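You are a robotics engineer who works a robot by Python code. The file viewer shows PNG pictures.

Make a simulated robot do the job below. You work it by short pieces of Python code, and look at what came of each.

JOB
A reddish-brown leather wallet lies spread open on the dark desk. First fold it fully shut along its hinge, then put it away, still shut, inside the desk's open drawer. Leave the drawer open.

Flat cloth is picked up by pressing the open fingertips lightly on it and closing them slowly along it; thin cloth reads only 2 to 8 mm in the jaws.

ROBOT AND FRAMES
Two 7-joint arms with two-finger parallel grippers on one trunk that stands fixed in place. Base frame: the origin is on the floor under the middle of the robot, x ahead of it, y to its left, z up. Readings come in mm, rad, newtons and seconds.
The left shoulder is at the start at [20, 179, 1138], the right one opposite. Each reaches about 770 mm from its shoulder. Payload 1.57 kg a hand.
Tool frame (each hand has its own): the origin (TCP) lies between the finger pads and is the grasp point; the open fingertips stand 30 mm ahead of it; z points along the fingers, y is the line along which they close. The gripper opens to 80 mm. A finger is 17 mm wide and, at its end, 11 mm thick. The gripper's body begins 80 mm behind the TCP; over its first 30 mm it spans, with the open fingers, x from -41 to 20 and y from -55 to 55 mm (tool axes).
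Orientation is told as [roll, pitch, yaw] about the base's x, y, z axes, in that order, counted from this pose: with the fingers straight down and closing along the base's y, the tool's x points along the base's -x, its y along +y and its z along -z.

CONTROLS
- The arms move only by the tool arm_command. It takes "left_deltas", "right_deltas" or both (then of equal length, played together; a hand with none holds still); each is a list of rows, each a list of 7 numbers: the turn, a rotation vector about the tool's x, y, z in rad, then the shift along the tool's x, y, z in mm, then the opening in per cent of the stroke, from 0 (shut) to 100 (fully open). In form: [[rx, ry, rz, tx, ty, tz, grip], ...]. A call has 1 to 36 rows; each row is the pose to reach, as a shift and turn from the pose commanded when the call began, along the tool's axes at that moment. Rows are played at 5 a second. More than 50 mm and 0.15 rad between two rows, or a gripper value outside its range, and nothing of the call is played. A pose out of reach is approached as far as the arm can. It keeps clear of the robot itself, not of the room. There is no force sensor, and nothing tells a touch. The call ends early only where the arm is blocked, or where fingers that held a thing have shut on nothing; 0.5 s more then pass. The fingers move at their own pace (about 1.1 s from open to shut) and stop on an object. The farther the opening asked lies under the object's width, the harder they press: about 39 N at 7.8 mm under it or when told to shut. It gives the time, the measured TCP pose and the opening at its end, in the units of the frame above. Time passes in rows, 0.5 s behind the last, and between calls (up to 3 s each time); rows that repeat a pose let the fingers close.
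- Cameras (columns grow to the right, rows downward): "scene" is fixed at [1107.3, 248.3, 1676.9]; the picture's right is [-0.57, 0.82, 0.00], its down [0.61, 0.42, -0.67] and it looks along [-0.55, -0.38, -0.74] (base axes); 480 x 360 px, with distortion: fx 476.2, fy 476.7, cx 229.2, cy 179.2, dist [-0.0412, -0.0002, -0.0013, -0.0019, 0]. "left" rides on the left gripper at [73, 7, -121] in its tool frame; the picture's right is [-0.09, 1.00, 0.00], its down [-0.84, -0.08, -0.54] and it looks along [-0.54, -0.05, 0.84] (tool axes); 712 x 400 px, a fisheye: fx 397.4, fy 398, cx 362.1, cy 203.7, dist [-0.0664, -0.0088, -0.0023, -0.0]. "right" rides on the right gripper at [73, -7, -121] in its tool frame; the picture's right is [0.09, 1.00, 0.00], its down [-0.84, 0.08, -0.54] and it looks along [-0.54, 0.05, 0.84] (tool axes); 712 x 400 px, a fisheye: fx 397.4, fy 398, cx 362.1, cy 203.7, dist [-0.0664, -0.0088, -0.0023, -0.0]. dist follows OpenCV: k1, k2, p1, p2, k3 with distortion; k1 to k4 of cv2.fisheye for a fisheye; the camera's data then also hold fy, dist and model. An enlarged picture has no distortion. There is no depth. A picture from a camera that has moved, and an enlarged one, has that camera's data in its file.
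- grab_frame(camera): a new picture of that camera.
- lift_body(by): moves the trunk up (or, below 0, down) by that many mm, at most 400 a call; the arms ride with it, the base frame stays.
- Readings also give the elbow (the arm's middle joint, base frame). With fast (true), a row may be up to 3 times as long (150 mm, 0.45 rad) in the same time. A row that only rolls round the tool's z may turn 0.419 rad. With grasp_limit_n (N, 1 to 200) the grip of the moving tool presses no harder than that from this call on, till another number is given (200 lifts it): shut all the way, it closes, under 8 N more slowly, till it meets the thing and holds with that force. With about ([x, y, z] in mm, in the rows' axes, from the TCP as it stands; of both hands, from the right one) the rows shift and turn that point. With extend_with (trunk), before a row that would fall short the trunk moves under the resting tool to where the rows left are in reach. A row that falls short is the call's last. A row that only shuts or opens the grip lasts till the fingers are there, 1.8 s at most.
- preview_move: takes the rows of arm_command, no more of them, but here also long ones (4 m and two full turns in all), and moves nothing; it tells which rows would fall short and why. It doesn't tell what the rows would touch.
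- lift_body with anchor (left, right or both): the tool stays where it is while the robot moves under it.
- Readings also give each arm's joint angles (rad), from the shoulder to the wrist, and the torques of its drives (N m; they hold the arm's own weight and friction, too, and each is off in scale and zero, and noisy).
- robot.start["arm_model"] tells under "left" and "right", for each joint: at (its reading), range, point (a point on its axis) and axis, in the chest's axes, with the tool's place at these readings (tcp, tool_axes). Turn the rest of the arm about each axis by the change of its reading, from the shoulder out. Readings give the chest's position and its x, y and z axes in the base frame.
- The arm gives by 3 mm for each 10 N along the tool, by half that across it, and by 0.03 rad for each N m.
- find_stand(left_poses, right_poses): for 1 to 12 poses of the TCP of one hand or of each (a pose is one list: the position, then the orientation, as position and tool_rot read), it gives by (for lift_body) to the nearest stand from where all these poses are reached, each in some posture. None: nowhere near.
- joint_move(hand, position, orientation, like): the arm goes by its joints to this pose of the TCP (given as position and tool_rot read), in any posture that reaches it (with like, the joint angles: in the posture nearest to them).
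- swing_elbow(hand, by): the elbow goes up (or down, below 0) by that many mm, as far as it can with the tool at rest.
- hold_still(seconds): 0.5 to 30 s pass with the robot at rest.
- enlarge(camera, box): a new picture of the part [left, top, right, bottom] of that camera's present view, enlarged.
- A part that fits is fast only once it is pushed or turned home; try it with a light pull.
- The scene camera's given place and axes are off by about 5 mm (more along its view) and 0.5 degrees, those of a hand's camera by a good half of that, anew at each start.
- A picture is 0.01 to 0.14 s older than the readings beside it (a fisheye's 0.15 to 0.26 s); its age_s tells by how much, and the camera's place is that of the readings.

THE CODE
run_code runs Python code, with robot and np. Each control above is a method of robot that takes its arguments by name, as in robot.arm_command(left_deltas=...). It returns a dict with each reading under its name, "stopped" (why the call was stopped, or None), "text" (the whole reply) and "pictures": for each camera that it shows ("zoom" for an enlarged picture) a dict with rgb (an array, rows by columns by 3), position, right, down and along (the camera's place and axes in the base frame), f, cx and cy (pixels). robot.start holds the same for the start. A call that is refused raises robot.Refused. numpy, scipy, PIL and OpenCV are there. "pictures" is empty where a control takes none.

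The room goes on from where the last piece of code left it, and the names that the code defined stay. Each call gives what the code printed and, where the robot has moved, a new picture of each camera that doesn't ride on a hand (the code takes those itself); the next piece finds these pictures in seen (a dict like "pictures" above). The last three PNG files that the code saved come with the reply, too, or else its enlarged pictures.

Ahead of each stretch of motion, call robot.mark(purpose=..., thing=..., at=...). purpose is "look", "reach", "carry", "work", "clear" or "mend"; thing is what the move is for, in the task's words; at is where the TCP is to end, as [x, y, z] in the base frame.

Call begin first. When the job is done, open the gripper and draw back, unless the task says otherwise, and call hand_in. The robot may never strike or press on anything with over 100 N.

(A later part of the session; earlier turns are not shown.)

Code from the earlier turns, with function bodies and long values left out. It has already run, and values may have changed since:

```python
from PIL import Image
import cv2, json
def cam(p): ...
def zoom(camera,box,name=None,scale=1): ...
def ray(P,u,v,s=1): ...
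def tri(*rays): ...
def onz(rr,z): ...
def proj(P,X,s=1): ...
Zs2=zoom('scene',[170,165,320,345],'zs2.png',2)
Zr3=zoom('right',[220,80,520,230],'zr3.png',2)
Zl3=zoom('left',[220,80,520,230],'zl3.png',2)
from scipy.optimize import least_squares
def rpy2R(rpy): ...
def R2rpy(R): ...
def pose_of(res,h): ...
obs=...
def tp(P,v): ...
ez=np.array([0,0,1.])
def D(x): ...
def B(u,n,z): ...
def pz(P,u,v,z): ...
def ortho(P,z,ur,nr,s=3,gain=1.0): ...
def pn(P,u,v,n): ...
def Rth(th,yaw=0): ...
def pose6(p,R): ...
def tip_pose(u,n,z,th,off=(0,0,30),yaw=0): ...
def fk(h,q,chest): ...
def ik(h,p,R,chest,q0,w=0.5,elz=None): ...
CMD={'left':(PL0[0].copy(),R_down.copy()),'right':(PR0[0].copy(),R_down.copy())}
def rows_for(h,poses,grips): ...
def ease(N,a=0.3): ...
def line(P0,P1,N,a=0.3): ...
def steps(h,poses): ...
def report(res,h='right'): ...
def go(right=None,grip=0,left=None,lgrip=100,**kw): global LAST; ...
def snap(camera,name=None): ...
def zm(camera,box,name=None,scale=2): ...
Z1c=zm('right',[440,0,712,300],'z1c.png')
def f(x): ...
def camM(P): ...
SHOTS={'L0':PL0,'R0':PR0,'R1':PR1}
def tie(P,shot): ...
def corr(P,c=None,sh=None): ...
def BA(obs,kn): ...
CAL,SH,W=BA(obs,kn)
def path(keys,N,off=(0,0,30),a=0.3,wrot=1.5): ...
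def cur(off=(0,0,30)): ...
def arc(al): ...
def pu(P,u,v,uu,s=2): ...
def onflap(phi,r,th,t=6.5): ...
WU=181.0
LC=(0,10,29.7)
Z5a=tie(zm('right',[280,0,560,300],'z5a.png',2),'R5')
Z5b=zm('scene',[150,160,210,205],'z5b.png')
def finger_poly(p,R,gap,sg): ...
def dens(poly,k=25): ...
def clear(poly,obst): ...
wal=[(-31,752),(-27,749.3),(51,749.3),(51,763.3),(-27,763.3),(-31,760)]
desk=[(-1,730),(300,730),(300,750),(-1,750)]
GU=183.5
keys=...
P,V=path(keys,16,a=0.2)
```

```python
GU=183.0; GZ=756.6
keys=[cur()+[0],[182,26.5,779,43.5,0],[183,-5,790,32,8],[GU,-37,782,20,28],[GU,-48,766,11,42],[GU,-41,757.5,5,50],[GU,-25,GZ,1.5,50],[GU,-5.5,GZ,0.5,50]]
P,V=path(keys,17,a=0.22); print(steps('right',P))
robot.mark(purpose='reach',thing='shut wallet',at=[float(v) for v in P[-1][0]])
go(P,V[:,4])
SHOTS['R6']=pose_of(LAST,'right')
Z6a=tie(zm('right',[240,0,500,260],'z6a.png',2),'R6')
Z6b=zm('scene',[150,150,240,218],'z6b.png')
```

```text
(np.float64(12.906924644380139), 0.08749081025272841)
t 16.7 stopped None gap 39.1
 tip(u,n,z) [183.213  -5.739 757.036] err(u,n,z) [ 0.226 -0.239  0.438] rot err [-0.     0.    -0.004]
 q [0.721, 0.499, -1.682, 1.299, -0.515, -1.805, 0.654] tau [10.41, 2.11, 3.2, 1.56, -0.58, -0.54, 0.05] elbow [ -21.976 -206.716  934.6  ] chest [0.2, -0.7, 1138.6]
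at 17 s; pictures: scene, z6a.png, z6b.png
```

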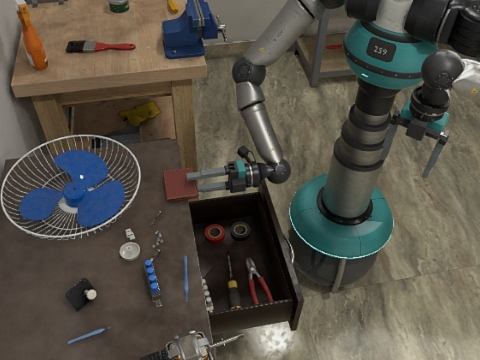

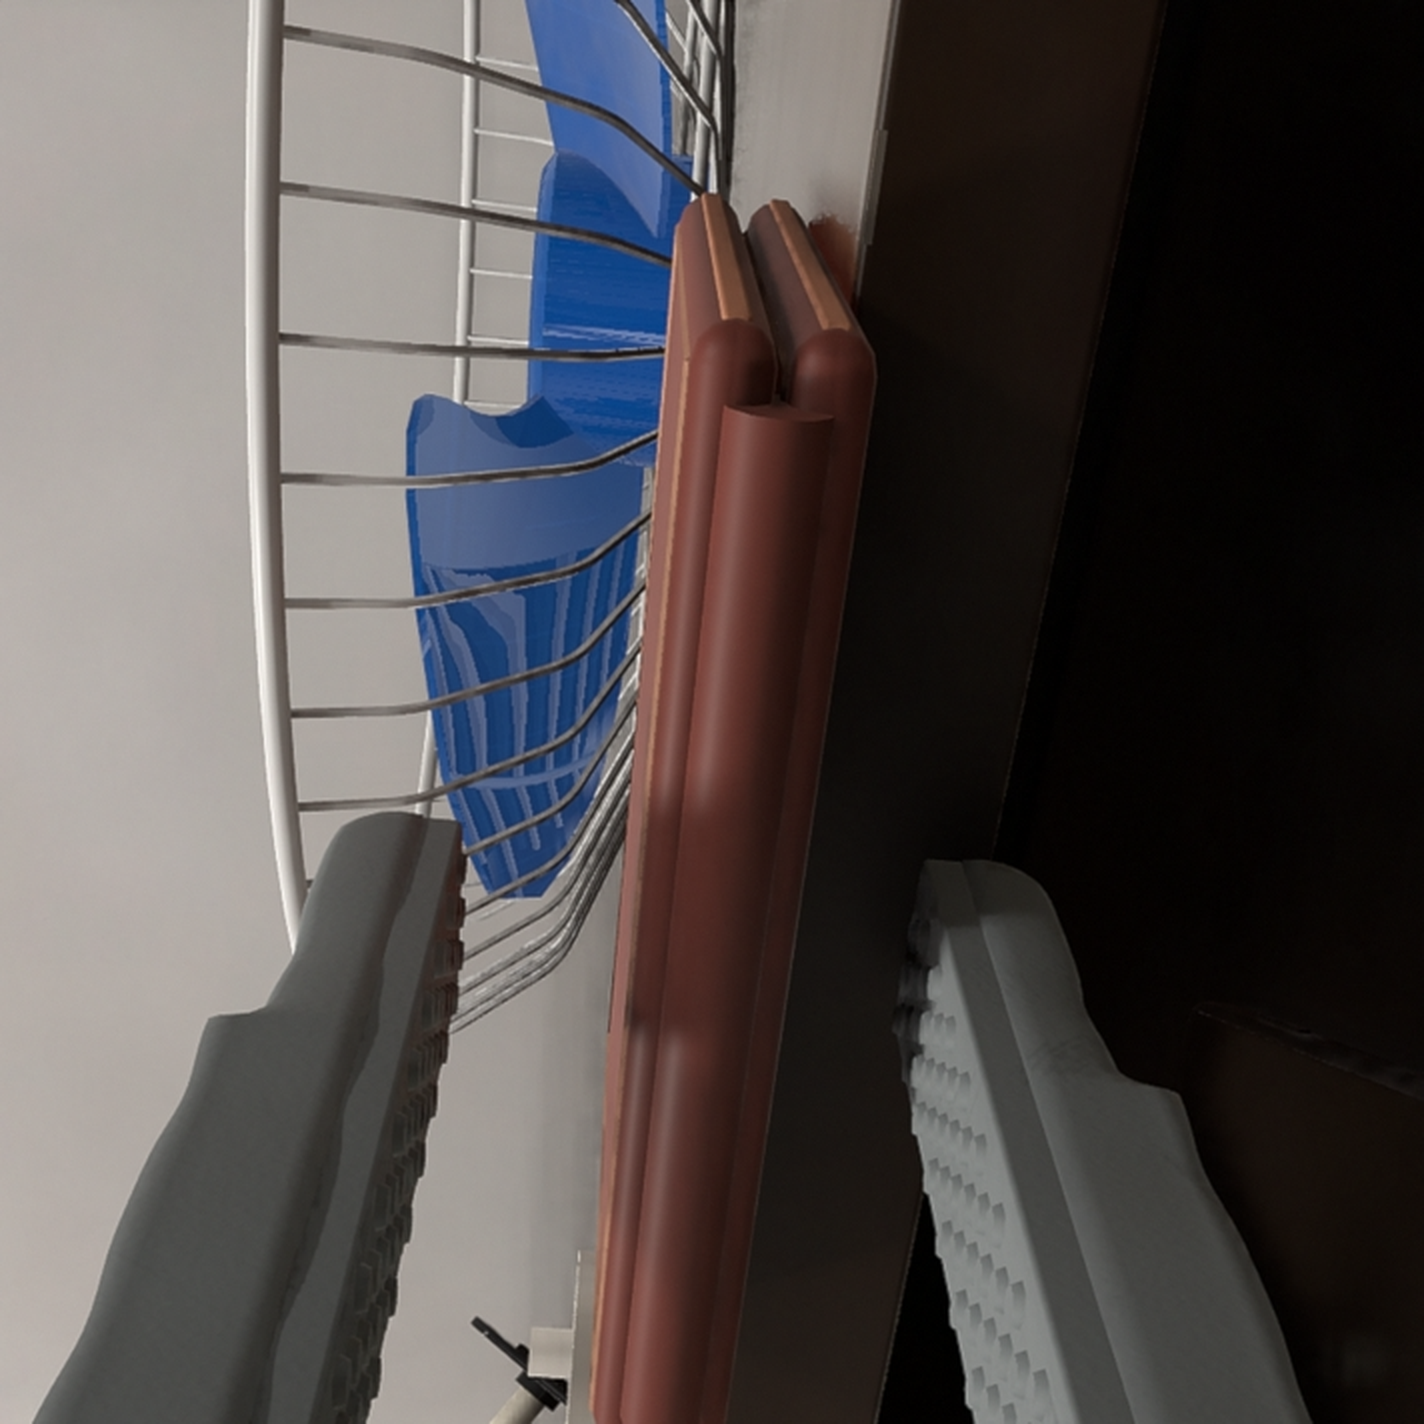

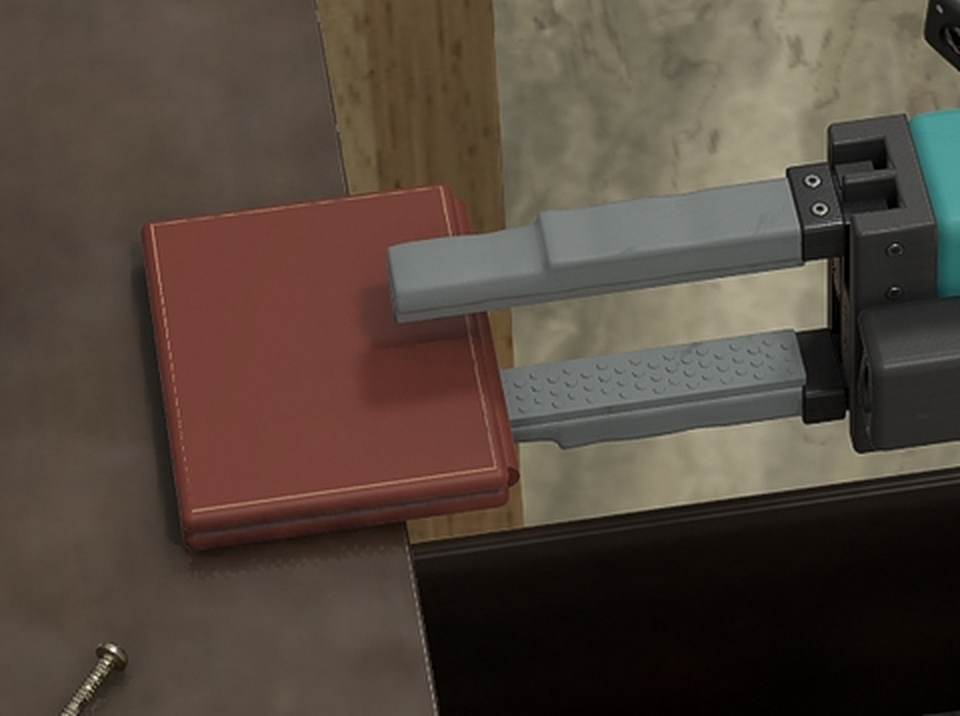

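```python
robot.mark(purpose='reach',thing='shut wallet',at=[float(v) for v in CMD['right'][0]])
go([CMD['right']],0,grasp_limit_n=25)
SHOTS['R7']=pose_of(LAST,'right')
Z7a=tie(zm('right',[240,0,500,260],'z7a.png',1),'R7')
Z7b=zm('scene',[150,150,240,218],'z7b.png')
```

```text
t 18.2 stopped None gap 11.9
 tip(u,n,z) [183.284  -6.376 756.576] err(u,n,z) [ 0.297 -0.875  0.038] rot err [-0.002  0.    -0.004]
 q [0.719, 0.499, -1.681, 1.3, -0.515, -1.805, 0.653] tau [10.49, 2.06, 3.36, 1.42, -0.68, -0.65, 0.0] elbow [ -21.905 -206.787  937.4  ] chest [0.3, -0.7, 1138.6]
at 18 s; pictures: scene, z7a.png, z7b.png
```

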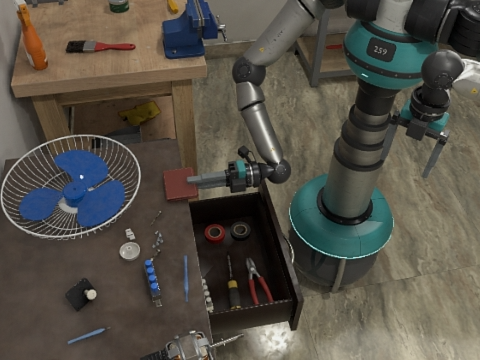

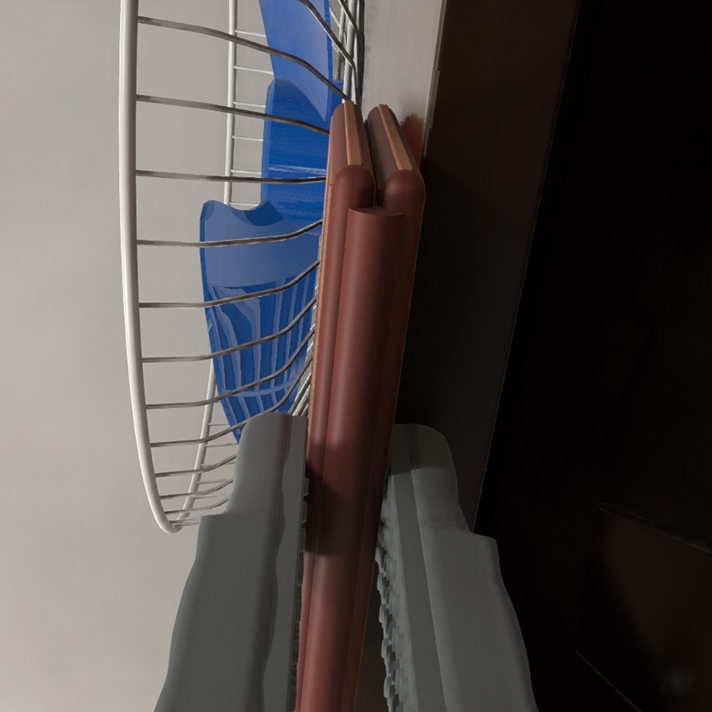

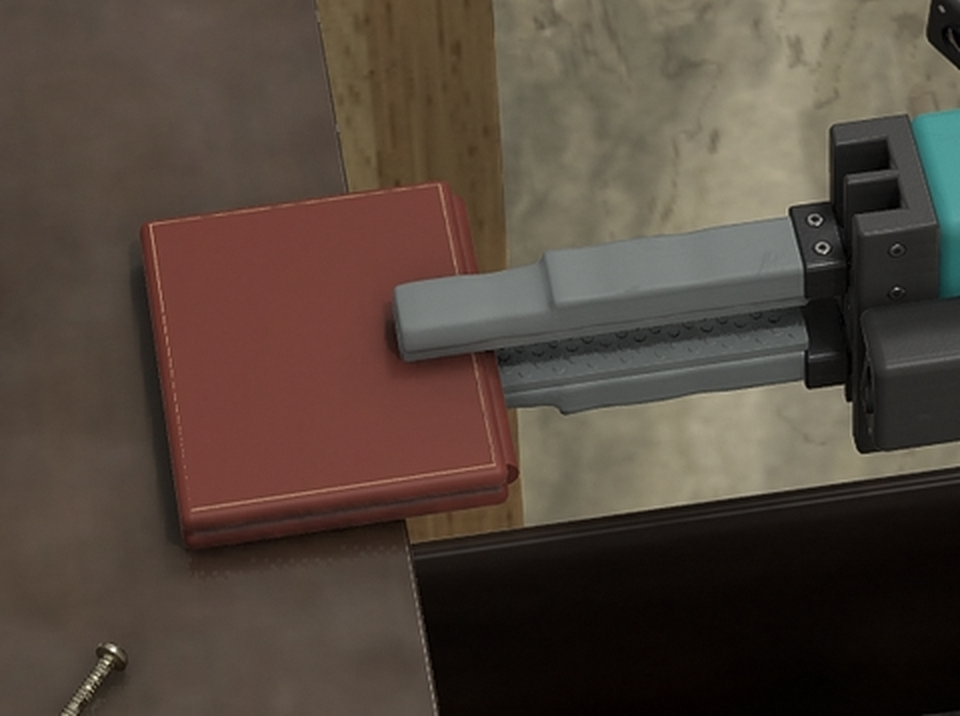

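```python
FE=(0,0,89)
k1=[cur(FE),[183,47,768,2],[183,12,772,14],[183,-18,760,28],[186,-22,725,38]]
P1,V1=path(k1,12,FE,a=0.25)
q=np.array(LAST['right_joint angles']); ch=np.array([0,0,1138.])
def segd(a,b,p0,p1):
    A=np.linspace(a,b,30); Bq=np.linspace(p0,p1,80); return np.min(np.linalg.norm(A[:,None]-Bq[None],axis=2))
def chk(P,V,q,ch):
    for (p,R),v in zip(P,V):
        q,e=ik('right',p,R,ch,q); pts=fk('right',q,ch)[2]
        e0,e1=B(49,-236,594),B(476,-236,594)
        print(np.round(v,0),q.round(2),round(e,1),'el',D(pts[3]).round(0),'wr',D(pts[5]).round(0),'front',round(segd(pts[3],pts[5],e0,e1)),round(segd(p,pts[5],e0,e1)))
    return q
q=chk(P1,V1,q,ch); print(steps('right',P1))
print(robot.preview_move(right_deltas=rows_for('right',P1,0))['text'])
k2=[[186,-22,615,38],[208,-16,555,44],[223.5,6,480,47]]
P2,V2=path(k2,10,FE)
q=chk(P2,V2,q,ch-110*ez)
```

```text
[183.  52. 760.   1.] [ 0.72  0.51 -1.68  1.33 -0.51 -1.81  0.65] 0.0 el [ -22. -204.  935.] wr [ 183. -247.  764.] front 170 170
[183.  48. 768.   2.] [ 0.73  0.54 -1.67  1.41 -0.5  -1.84  0.61] 0.0 el [ -26. -198.  940.] wr [ 183. -251.  777.] front 184 183
[183.  38. 770.   5.] [ 0.74  0.56 -1.66  1.5  -0.47 -1.87  0.58] 0.0 el [ -32. -193.  944.] wr [ 183. -260.  794.] front 201 197
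[183.  26. 771.   9.] [ 0.75  0.6  -1.64  1.62 -0.42 -1.89  0.53] 0.0 el [ -38. -188.  949.] wr [ 183. -270.  818.] front 226 216
[183.  13. 772.  14.] [ 0.76  0.63 -1.61  1.73 -0.36 -1.91  0.49] 0.0 el [ -44. -183.  955.] wr [ 183. -278.  842.] front 251 231
[183.   1. 770.  18.] [ 0.77  0.65 -1.57  1.82 -0.29 -1.93  0.46] 0.0 el [ -48. -180.  959.] wr [ 183. -283.  864.] front 274 242
[183. -11. 766.  23.] [ 0.77  0.67 -1.53  1.89 -0.21 -1.93  0.43] 0.0 el [ -52. -177.  962.] wr [ 183. -286.  885.] front 295 247
[183. -18. 760.  28.] [ 0.77  0.69 -1.49  1.94 -0.13 -1.92  0.41] 0.0 el [ -56. -174.  965.] wr [ 183. -282.  900.] front 310 249
[183. -20. 751.  32.] [ 0.77  0.7  -1.46  1.95 -0.06 -1.88  0.4 ] 0.0 el [ -60. -172.  968.] wr [ 183. -274.  909.] front 317 248
[185. -21. 739.  35.] [ 0.77  0.71 -1.43  1.94 -0.   -1.84  0.39] 0.0 el [ -62. -171.  969.] wr [ 185. -266.  911.] front 319 242
[186. -22. 729.  37.] [ 0.77  0.71 -1.42  1.92  0.03 -1.8   0.39] 0.0 el [ -63. -171.  969.] wr [ 186. -260.  910.] front 317 237
[186. -22. 725.  38.] [ 0.76  0.71 -1.41  1.91  0.04 -1.79  0.39] 0.0 el [ -63. -171.  969.] wr [ 186. -258.  909.] front 316 235
(np.float64(14.33435295767027), 0.08893410990677875)
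every row is in reach
[188. -22. 611.  39.] [ 0.76  0.71 -1.41  1.89  0.05 -1.78  0.39] 0.0 el [ -62. -172.  858.] wr [ 188. -256.  797.] front 204 146
[193. -21. 599.  40.] [ 0.76  0.69 -1.4   1.85  0.07 -1.74  0.38] 0.0 el [ -58. -174.  856.] wr [ 193. -250.  791.] front 197 142
[199. -20. 582.  42.] [ 0.76  0.67 -1.4   1.78  0.09 -1.68  0.38] 0.0 el [ -53. -176.  853.] wr [ 199. -243.  782.] front 188 135
[205. -17. 565.  43.] [ 0.75  0.65 -1.39  1.71  0.11 -1.63  0.37] 0.0 el [ -47. -179.  849.] wr [ 205. -235.  770.] front 176 129
[210. -15. 548.  44.] [ 0.74  0.62 -1.39  1.63  0.12 -1.57  0.37] 0.0 el [ -42. -183.  845.] wr [ 210. -228.  757.] front 163 122
[214. -11. 531.  45.] [ 0.74  0.59 -1.39  1.55  0.12 -1.51  0.37] 0.0 el [ -36. -187.  841.] wr [ 214. -221.  743.] front 150 116
[218.  -6. 513.  46.] [ 0.73  0.56 -1.4   1.46  0.13 -1.44  0.36] 0.0 el [ -29. -191.  837.] wr [ 218. -213.  729.] front 137 110
[221.  -0. 497.  47.] [ 0.73  0.53 -1.4   1.37  0.13 -1.37  0.36] 0.0 el [ -22. -196.  833.] wr [ 221. -205.  714.] front 124 105
[223.   4. 484.  47.] [ 0.72  0.5  -1.4   1.3   0.12 -1.32  0.36] 0.0 el [ -16. -200.  830.] wr [ 223. -200.  703.] front 115 101
[224.   6. 480.  47.] [ 0.72  0.49 -1.4   1.27  0.12 -1.31  0.36] 0.0 el [ -13. -202.  829.] wr [ 223. -198.  699.] front 111 99
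at 18 s; pictures: scene
```

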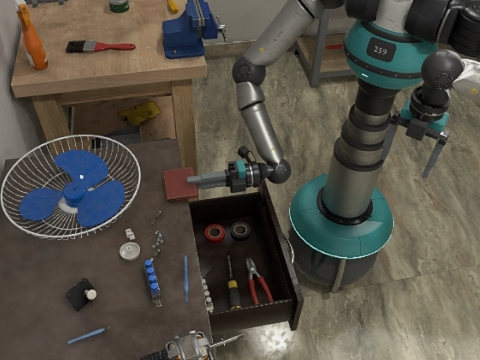

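```python
k1=[cur(FE),[183,47,769,2],[186,12,774,14],[192,-20,761,28],[203,-25,715,39]]
P1,V1=path(k1,12,FE,a=0.25); print(steps('right',P1))
pv=robot.preview_move(right_deltas=rows_for('right',P1,0))['text']; print(pv)
PLACE=tip_pose(223.5,9,455,47,off=FE)
if 'every row' in pv:
    robot.mark(purpose='carry',thing='shut wallet into the open drawer',at=[float(v) for v in PLACE[0]])
    go(P1,0)
    SHOTS['R8']=pose_of(LAST,'right')
    R8=tie(snap('right','r8.png'),'R8')
    Z8b=zm('scene',[160,140,280,230],'z8b.png')
```

```text
(np.float64(16.367402203695786), 0.09319548301439602)
every row is in reach
t 21.0 stopped None gap 11.8
 tip(u,n,z) [203.45  -71.729 750.934] err(u,n,z) [ 0.45  -0.969 -1.31 ] rot err [ 0.005  0.    -0.003]
 q [0.764, 0.653, -1.4, 1.834, 0.049, -1.773, 0.374] tau [10.16, 2.02, 4.32, 2.6, -0.74, -0.31, 0.07] elbow [ -46.583 -177.018  961.4  ] chest [0.2, -0.7, 1138.4]
at 21 s; pictures: scene, r8.png, z8b.png
```

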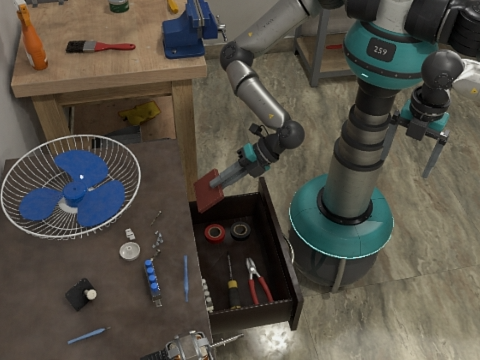

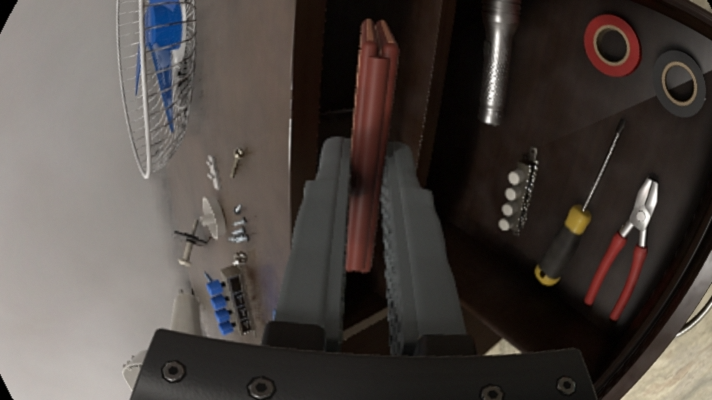

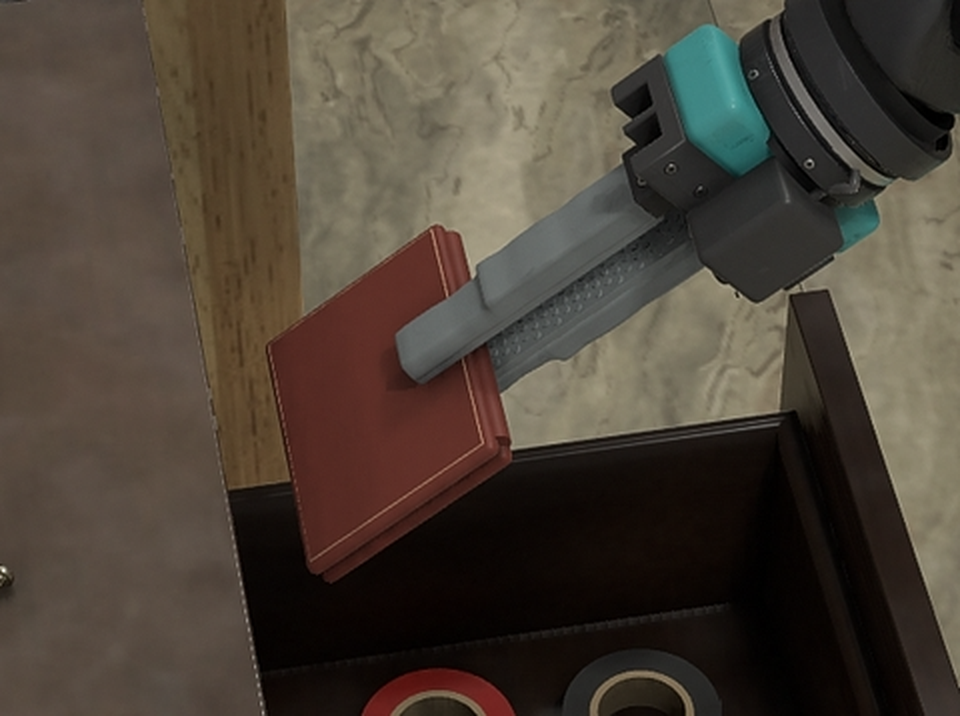

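```python
robot.mark(purpose='carry',thing='shut wallet into the open drawer',at=[float(v) for v in PLACE[0]])
res=robot.lift_body(by=-110)
for h in CMD: CMD[h]=(CMD[h][0]-110*ez,CMD[h][1])
report(res); LAST=res
err=np.linalg.norm(np.array(res['right_position'])-CMD['right'][0])
if not res['stopped'] and err<6 and res['right_finger_gap']>9:
    k2=[cur(FE),[217,-14,545,44],[223.5,6,482,47]]
    P2,V2=path(k2,9,FE,a=0.35); print(steps('right',P2))
    go(P2,0)
SHOTS['R9']=pose_of(LAST,'right')
R9=tie(snap('right','r9.png'),'R9')
Z9a=tie(zm('right',[200,0,660,330],'z9a.png',2),'R9')
Z9b=zm('scene',[170,190,310,295],'z9b.png')
```

```text
t 22.9 stopped None gap 11.8
 tip(u,n,z) [203.134 -71.234 642.534] err(u,n,z) [ 0.096 -0.474  0.29 ] rot err [ 0.005 -0.001 -0.001]
 q [0.775, 0.656, -1.412, 1.838, 0.056, -1.775, 0.382] tau [10.1, 1.39, 4.34, 2.27, -0.73, -0.29, 0.07] elbow [ -47.29  -176.876  854.7  ] chest [0.3, 0.1, 1026.7]
(np.float64(18.513147447211804), 0.026337038101896294)
t 25.1 stopped None gap 11.8
 tip(u,n,z) [225.074 -34.483 526.952] err(u,n,z) [ 1.516 -0.344  1.71 ] rot err [ 0.005 -0.002  0.002]
 q [0.71, 0.49, -1.381, 1.278, 0.108, -1.316, 0.353] tau [11.75, 1.55, 3.74, 2.17, -0.6, -0.28, 0.01] elbow [ -13.632 -207.141  827.1  ] chest [0.4, 0.1, 1026.7]
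at 25 s; pictures: scene, r9.png, z9a.png, z9b.png
```

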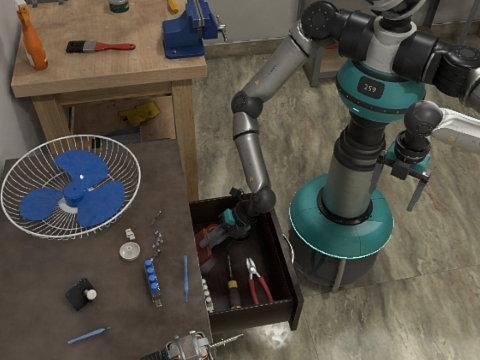

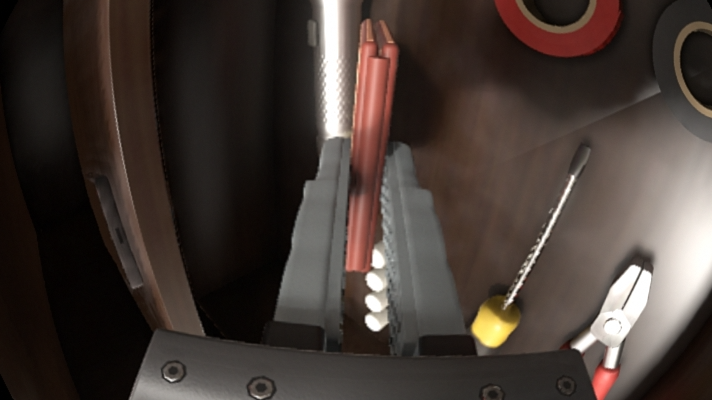

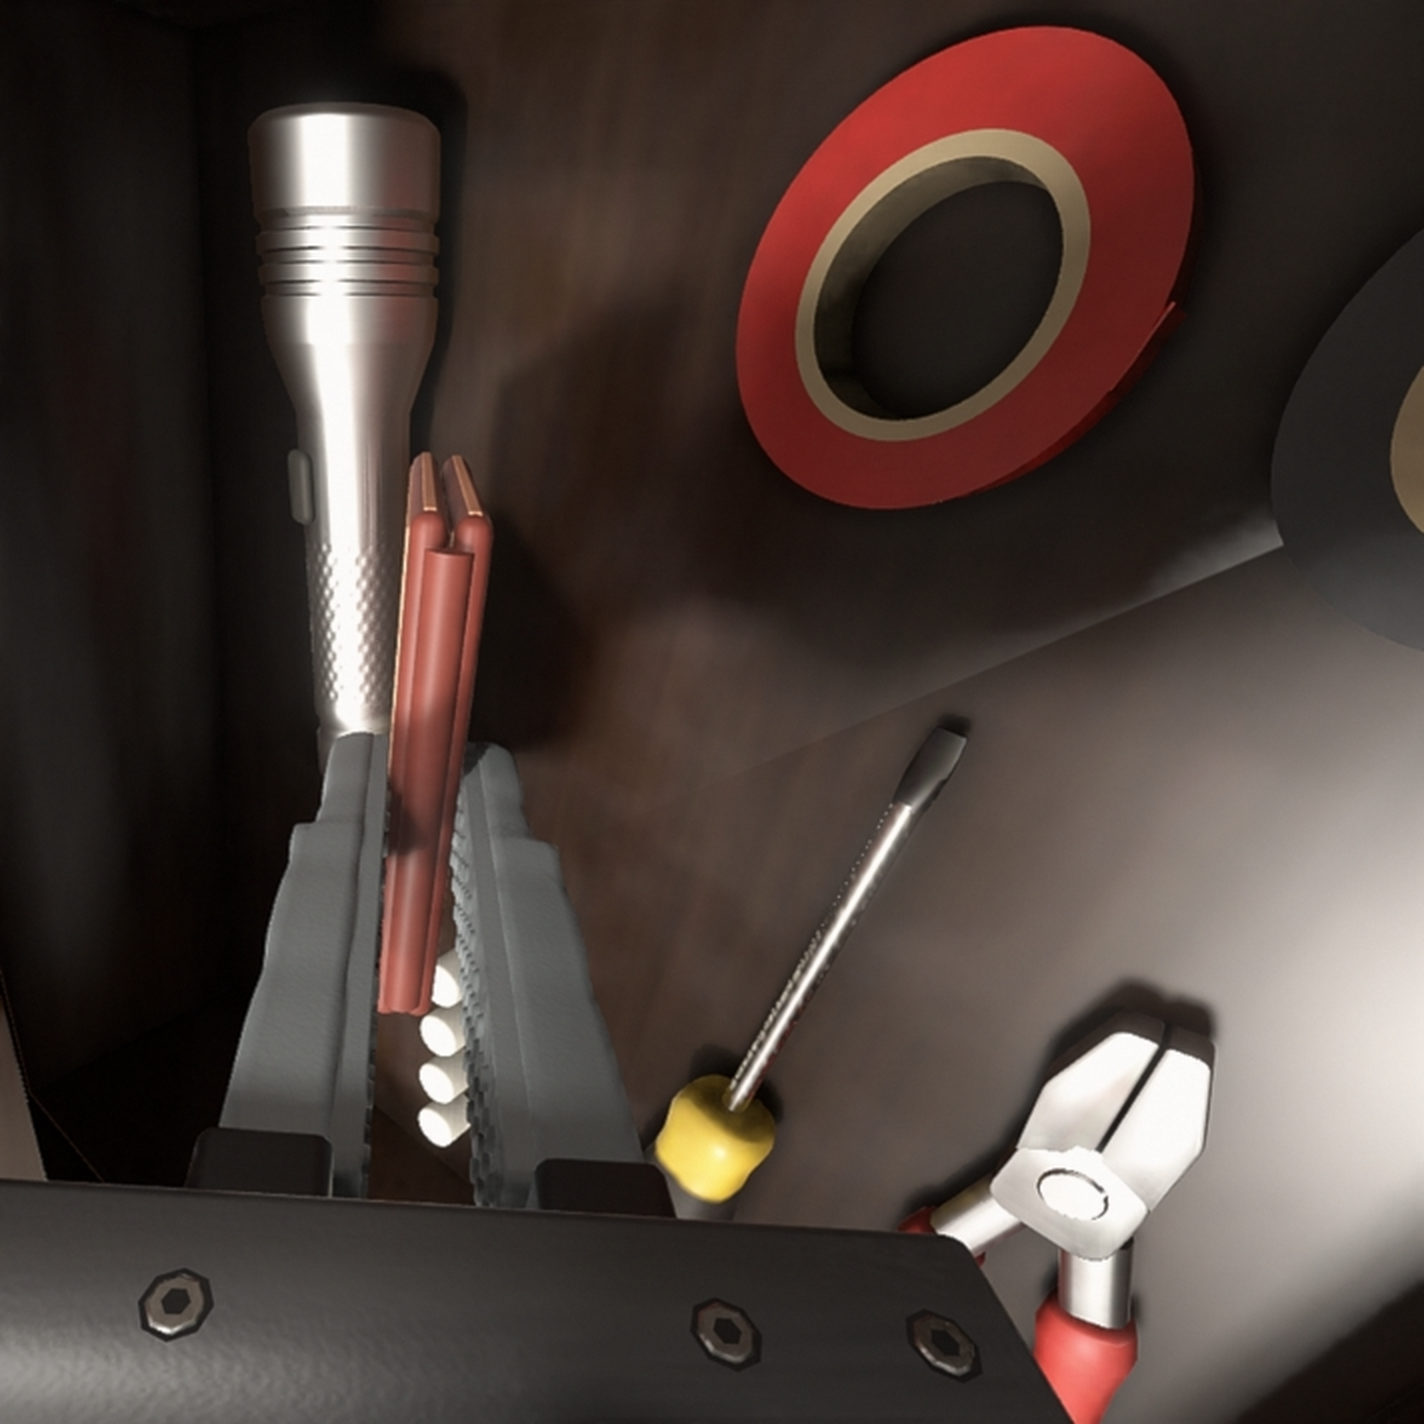

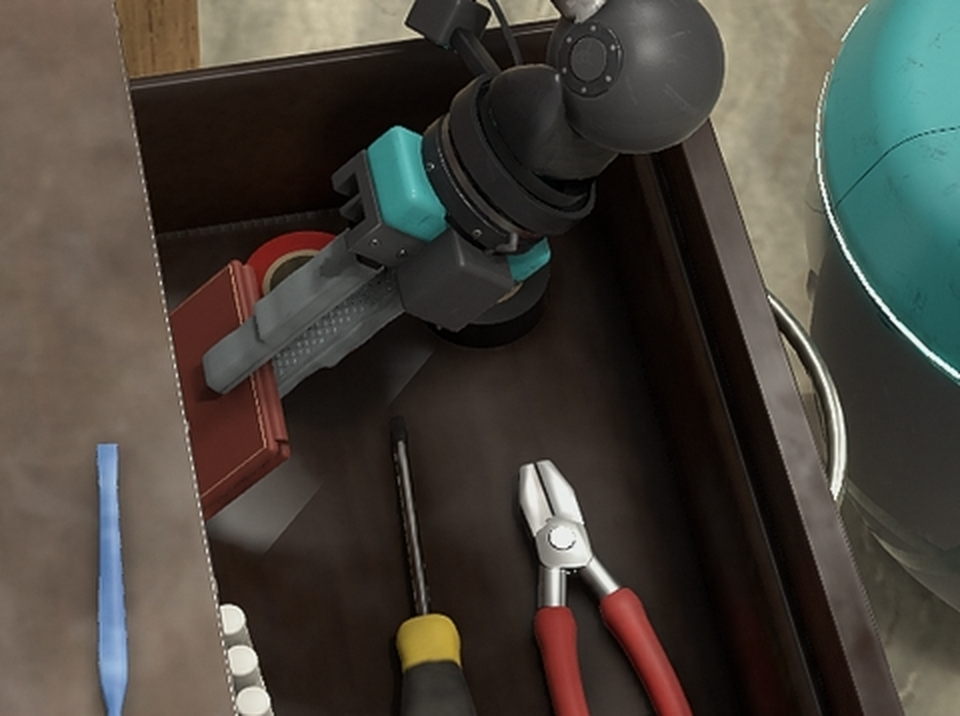

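```python
def circ(P,uvs,z):
    X=np.array([pz(P,u,v,z)[:2] for u,v in uvs])
    s=least_squares(lambda x:np.hypot(*(X-x[:2]).T)-x[2],[*X.mean(0),20]); return s.x,np.abs(s.fun).max()
outer=[(1050,26),(1194,190),(737,345),(895,509),(860,111),(1100,400)]
inner=[(1000,156),(1062,235),(813,325),(890,419),(880,207),(1010,362)]
for z in (467,468.2,470): print(z,circ(Z9a,outer,z),circ(Z9a,inner,z))
c=circ(Z9a,inner,468.2)[0]
bot=[(1015,181),(950,195),(890,245),(855,315),(852,350),(865,392)]
for z in (446,448,450,452): print(z,[round(float(np.hypot(*(pz(Z9a,u,v,z)[:2]-c[:2]))-c[2]),2) for u,v in bot])
for n,uv in [('plier',(1073,1194)),('sdtip',(953,731)),('b3',(436,1080)),('b4',(435,1126))]:
    rs=[ray(corr(P),u,v,2) for P,u,v in obs[n]]+[ray(corr(Z9a),*uv,2)]
    x,e=tri(*rs); print(n,D(x),e,D(W[n]),pz(Z9a,*uv,W[n][2]))
# floor seam
seam=[(Z9a,1280,547),(Z9a,900,704),(Zs2,436,301),(Zs2,312,447),(Z1c,1000,961),(Z1c,1205,887),(Zr3,1087,120),(Zr3,1032,370)]
for z in (446,448,450,452):
    X=np.array([pz(P,u,v,z)[:2] for P,u,v in seam]); Xc=X-X.mean(0); nrm=np.linalg.svd(Xc)[2][1]; print(z,(Xc@nrm).round(1))
# wallet in the tool frame
def intool(P,uv,ax,val,shot):
    T=SHOTS[shot]; c,d=ray(corr(P),*uv,2); c=T[1].T@(c-T[0]); d=T[1].T@d; return c+d*(val-c[ax])/d[ax]
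print([intool(Z8b,uv,1,-7.1,'R8') for uv in [(269,346),(432,229),(483,443),(311,563)]])
print([intool(Z9a,uv,0,50,'R9') for uv in [(428,453),(458,455),(429,511),(472,513)]])
print('flashlight edge',pz(Z9a,440,150,466),pz(Z9a,410,440,464),pz(Z5a,1210,815,464),'tab',pz(Z5a,1375,922,451),pz(Zl3,308,692,451))
```

```text
467 (array([139.236, -80.695,  31.068]), np.float64(0.34887410222737003)) (array([139.145, -80.576,  17.193]), np.float64(0.6522250675704235))
468.2 (array([139.32 , -81.045,  30.853]), np.float64(0.3464673138730099)) (array([139.23 , -80.926,  17.074]), np.float64(0.647725543536481))
470 (array([139.446, -81.569,  30.532]), np.float64(0.3428571311281132)) (array([139.357, -81.452,  16.896]), np.float64(0.6409762561103776))
446 [0.69, 1.18, 1.22, 1.14, 1.04, 0.96]
448 [0.41, 0.64, 0.53, 0.45, 0.43, 0.54]
450 [0.14, 0.11, -0.17, -0.23, -0.17, 0.14]
452 [-0.11, -0.41, -0.87, -0.92, -0.76, -0.26]
plier [ 285.443 -167.27   463.104] [0.3, 0.1, 0.9, 0.1, 0.9] [ 285.259 -167.341  462.815] [ 286.663 -167.067  462.815]
sdtip [ 206.515 -110.601  453.86 ] [0.6, 1.2, 0.5, 0.5, 1.4] [ 206.338 -111.031  453.664] [ 207.42  -109.361  453.664]
b3 [351.942 -22.76  487.111] [0.7, 0.4, 1.0, 0.0, 1.0] [351.932 -22.707 486.427] [354.135 -21.201 486.427]
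b4 [371.411 -24.841 487.48 ] [0.4, 0.5, 0.5, 0.3, 1.0] [371.388 -24.668 486.738] [374.151 -23.822 486.738]
446 [-0.8 -0.8  0.2  0.6  0.1  0.4  0.1  0.3]
448 [-0.6 -0.4 -0.5  0.3 -0.   0.1  0.3  0.9]
450 [ 0.4  0.1  1.2 -0.1  0.2  0.2 -0.6 -1.4]
452 [ 0.2 -0.3  1.9  0.1  0.3  0.5 -0.8 -1.9]
[array([49.194, -7.1  , 84.618]), array([50.365, -7.1  , 12.774]), array([-43.211,  -7.1  ,  12.755]), array([-44.993,  -7.1  ,  84.559])]
[array([ 50.   ,  -1.73 , 105.511]), array([ 50.   ,   5.784, 107.689]), array([50.   , -2.877, 24.519]), array([50.   ,  4.298, 26.574])]
flashlight edge [117.022  29.077 466.   ] [174.351  33.214 464.   ] [267.761  26.732 464.   ] tab [284.073 -17.273 451.   ] [284.832 -16.21  451.   ]
at 25 s; pictures: none, as the robot has not moved
```

```python
PU=226.0
P,V=path([cur(FE),[PU,8.5,465,47],[PU,9,453.3,47]],5,FE,a=0.5)
robot.mark(purpose='carry',thing='shut wallet into the open drawer',at=[float(v) for v in P[-1][0]])
go(P,0)
SHOTS['R10']=pose_of(LAST,'right')
Z10a=tie(zm('right',[280,0,600,300],'z10a.png',2),'R10')
Z10b=zm('scene',[170,190,310,295],'z10b.png')
```

```text
t 26.5 stopped None gap 11.8
 tip(u,n,z) [226.559 -31.584 495.452] err(u,n,z) [ 0.501 -0.445 -1.09 ] rot err [ 0.005 -0.002  0.002]
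 q [0.691, 0.417, -1.386, 1.105, 0.079, -1.211, 0.368] tau [11.29, 1.81, 3.3, 2.11, -0.62, -0.39, 0.09] elbow [  -0.339 -216.757  816.9  ] chest [0.3, 0.1, 1026.7]
at 27 s; pictures: scene, z10a.png, z10b.png
```

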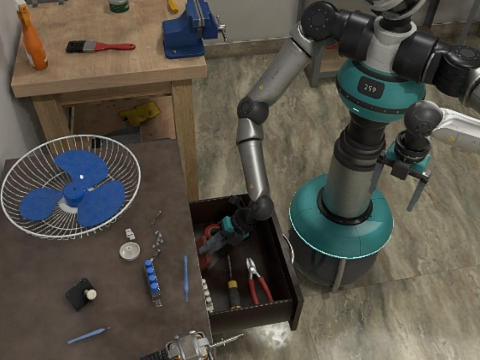

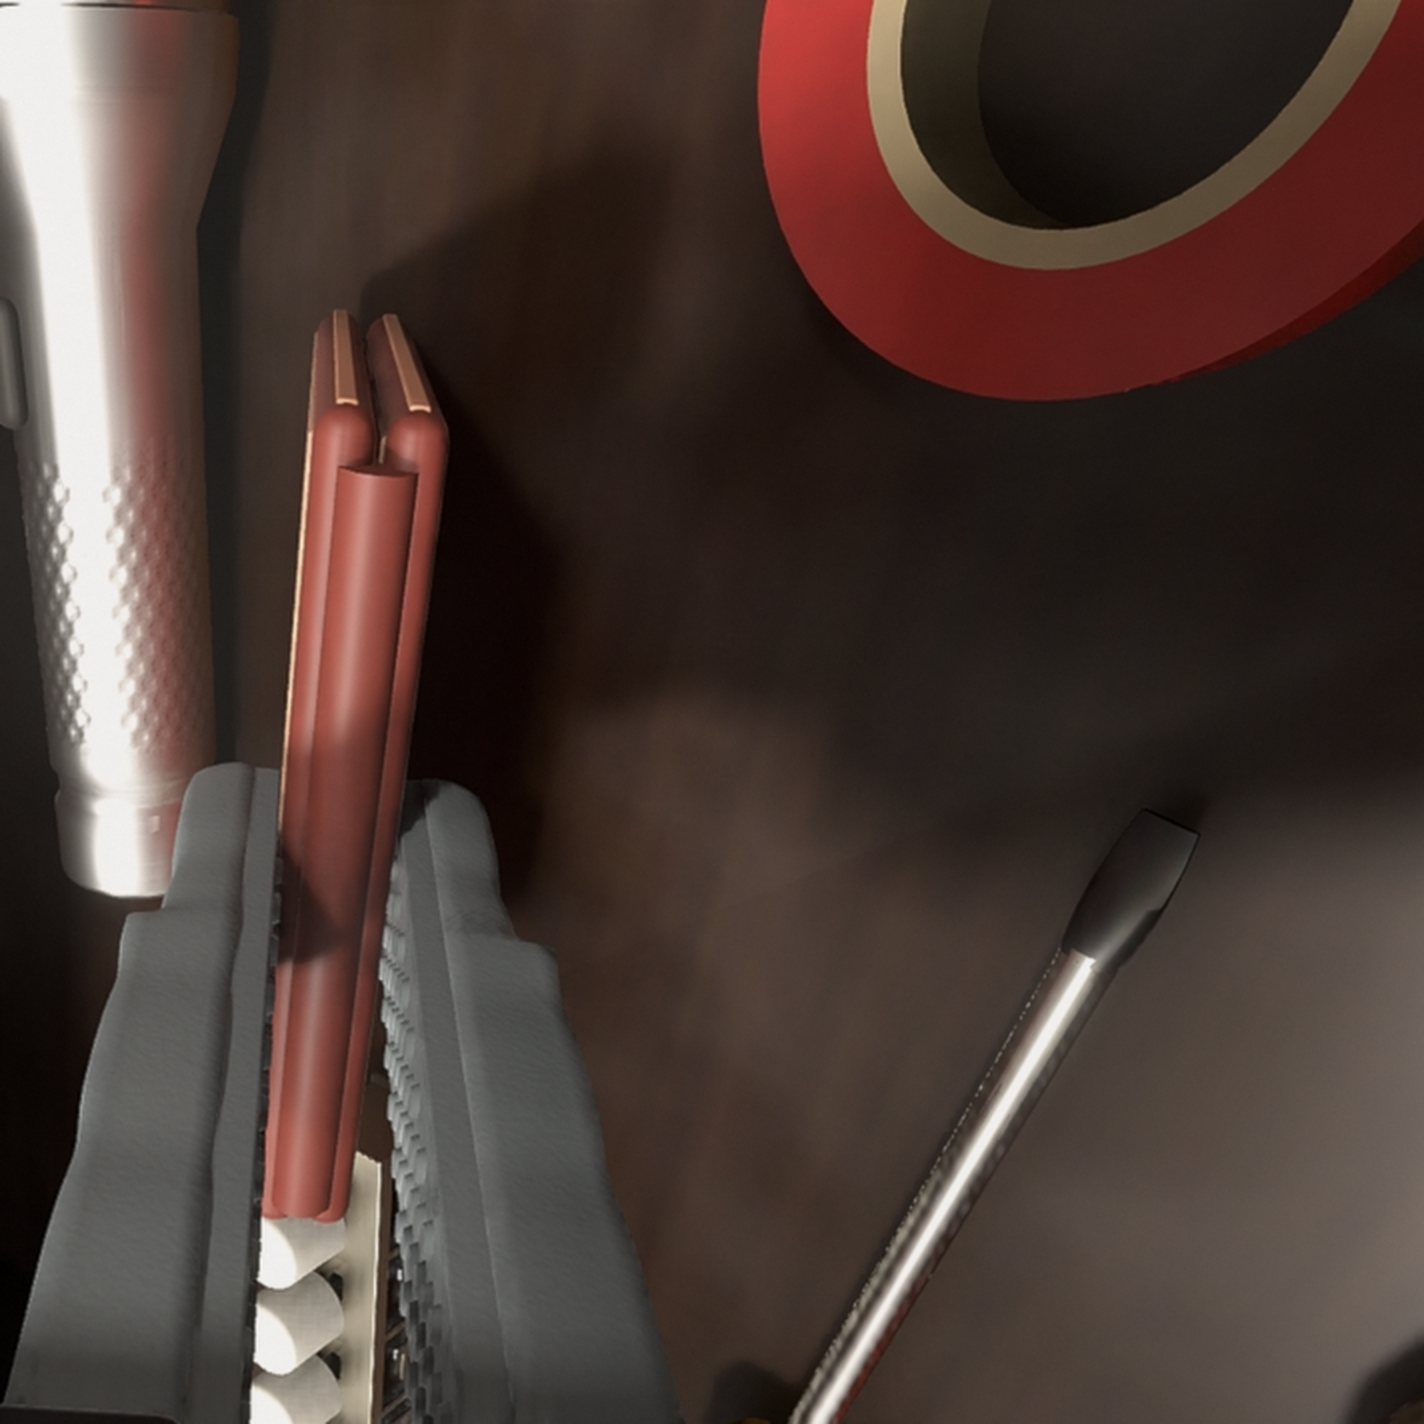

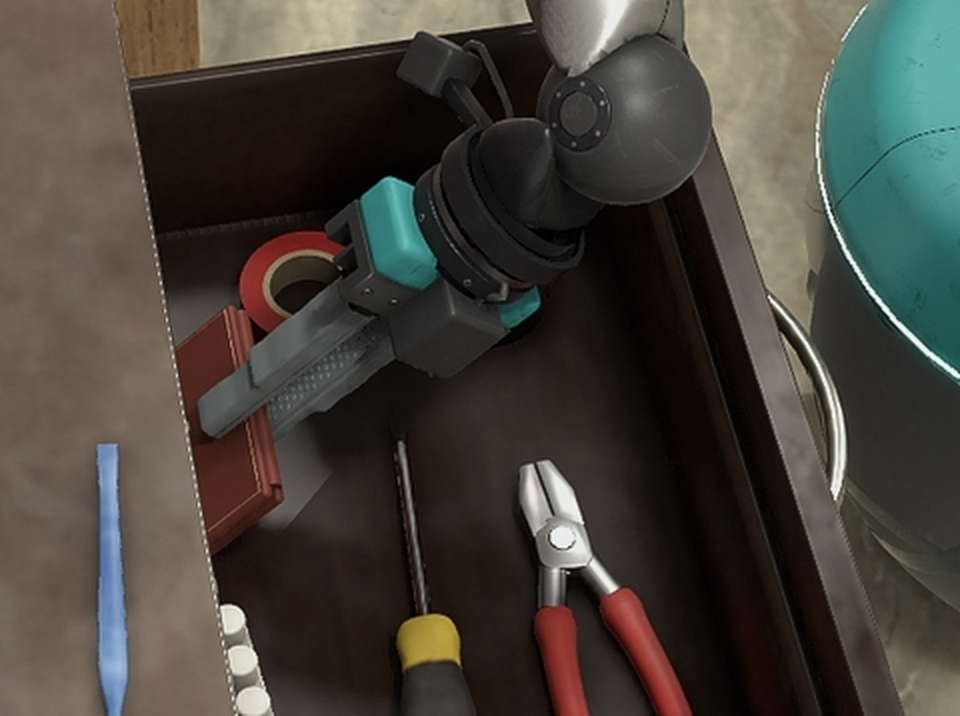

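```python
E=np.array([3.2,449.5])
def lay(psi,th,gap,back=0):
    H=E+78*np.array([-np.cos(np.radians(psi)),np.sin(np.radians(psi))])
    return tip_pose(PU,H[0]-back,H[1],th,off=(0,gap/2,10))
def key(T,th,g): return list(D(tp(T,(0,0,30))))+[th,g/0.8]
keys=[cur()+[26]]+[key(lay(a,b,c,d),b,c) for a,b,c,d in [(36,50,31,0),(27,53,41,0),(20,56,48,2)]]
Pa,Va=path(keys,7,a=0.12)
kb=[keys[-1],key(lay(19,56,48,12),56,48),key(lay(19,56,48,26),56,48)]
Pb,Vb=path(kb,6,a=0.15)
P=[CMD['right']]+Pa+Pb; G=[26]+list(Va[:,4])+list(Vb[:,4])
q=np.array(LAST['right_joint angles'])
for T,g in zip(P,G):
    q,e=ik('right',*T,np.array([0,0,1027.]),q); pts=fk('right',q,np.array([0,0,1027.]))[2]
    print(round(g),D(tp(T,(0,0,30))).round(1),'pad tip',D(tp(T,(0,g*.4,30)))[1:].round(1),'low corner',D(tp(T,(0,g*.4+10.5,29.7)))[1:].round(1),'front',round(segd(T[0],pts[5],B(49,-236,594),B(476,-236,594))),round(e,1))
pv=robot.preview_move(right_deltas=rows_for('right',P,G))['text']; print(pv)
ok=all(D(tp(T,(0,g*.4+10.5,29.7)))[2]>451.5 for T,g in zip(P,G))
if 'every row' in pv and ok:
    robot.mark(purpose='carry',thing='shut wallet (lay it flat in the drawer)',at=[float(v) for v in P[-1][0]])
    go(P,G)
    SHOTS['R11']=pose_of(LAST,'right')
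    R11=tie(snap('right','r11.png'),'R11')
    Z11b=zm('scene',[170,190,310,295],'z11b.png')
```

```text
26 [226.  -31.2 496.4] pad tip [-38.8 489.4] low corner [-46.7 482.4] front 83 0.0
31 [226.  -32.8 494.3] pad tip [-42. 486.] low corner [-50.  479.2] front 85 0.0
37 [226.  -34.8 490.9] pad tip [-46.1 481.2] low corner [-54.3 474.7] front 87 0.0
43 [226.  -36.2 487.2] pad tip [-49.6 476.3] low corner [-58.  469.9] front 88 0.0
49 [226.  -37.3 483.2] pad tip [-52.7 471.3] low corner [-61.2 465.1] front 90 0.0
54 [226.  -38.6 479.4] pad tip [-55.8 466.7] low corner [-64.4 460.7] front 91 0.0
58 [226.  -40.  475.6] pad tip [-58.9 462.4] low corner [-67.6 456.6] front 93 0.0
60 [226. -41. 473.] pad tip [-60.9 459.6] low corner [-69.8 454. ] front 94 0.0
60 [226.  -44.1 472.5] pad tip [-64.  459.1] low corner [-72.8 453.4] front 91 0.0
60 [226.  -48.6 471.9] pad tip [-68.5 458.4] low corner [-77.4 452.8] front 87 0.0
60 [226.  -53.2 471.7] pad tip [-73.1 458.3] low corner [-82.  452.7] front 83 0.0
60 [226.  -57.8 471.7] pad tip [-77.7 458.3] low corner [-86.6 452.7] front 79 0.0
60 [226.  -62.4 471.7] pad tip [-82.3 458.3] low corner [-91.1 452.7] front 76 0.0
60 [226.  -65.5 471.7] pad tip [-85.4 458.3] low corner [-94.2 452.7] front 73 0.0
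every row is in reach
t 29.9 stopped None gap 48.9
 tip(u,n,z) [227.102 -67.172 472.539] err(u,n,z) [ 1.208 -1.717  0.795] rot err [ 0.001  0.004 -0.002]
 q [0.682, 0.417, -1.382, 1.121, 0.234, -1.175, 0.311] tau [10.9, 1.56, 3.11, 1.97, -0.42, -0.31, 0.06] elbow [  -3.803 -218.808  817.4  ] chest [0.3, 0.1, 1026.7]
at 30 s; pictures: scene, r11.png, z11b.png
```

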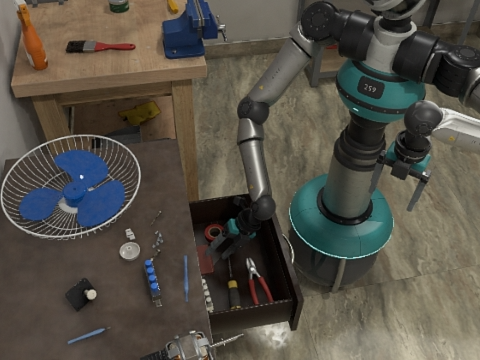

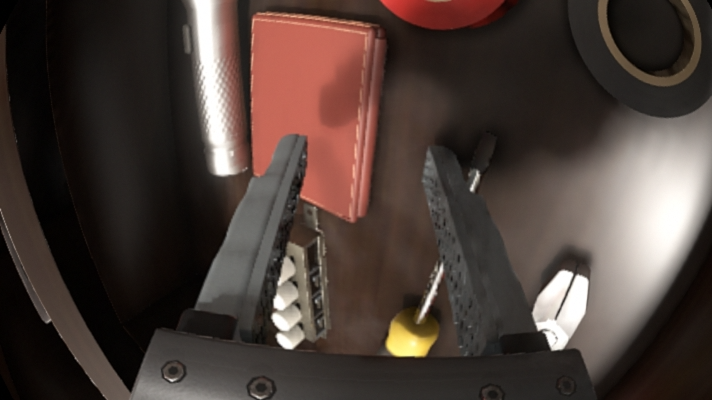

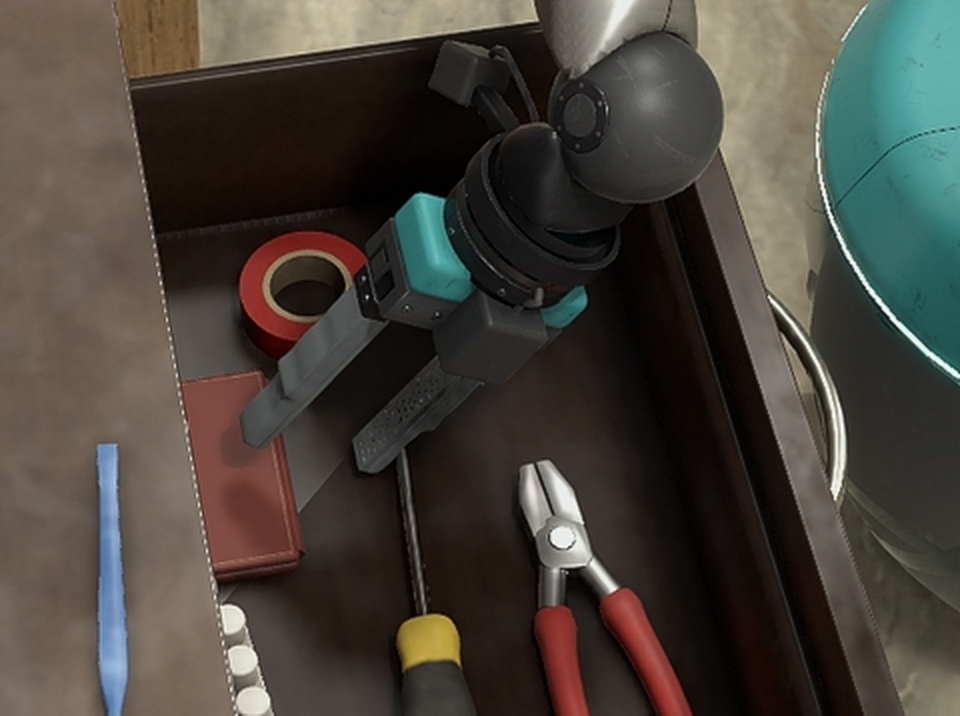

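```python
Z11a=tie(zm('right',[160,0,420,250],'z11a.png',2),'R11')
print([pz(Z11b,*uv,463.7) for uv in [(258,373),(293,549)]])
a=ortho(Z9a,465,(90,330),(-130,90),3,1.3); b=ortho(R11,465,(90,330),(-130,90),3,1.3); c=ortho(Z1c,465,(90,330),(-130,90),3,1.3)
Image.fromarray(np.hstack([c,b])).save('cmp.png')
```

```text
[array([178.202, -52.307, 463.7  ]), array([270.505, -52.627, 463.7  ])]
at 30 s; pictures: z11a.png, cmp.png
```

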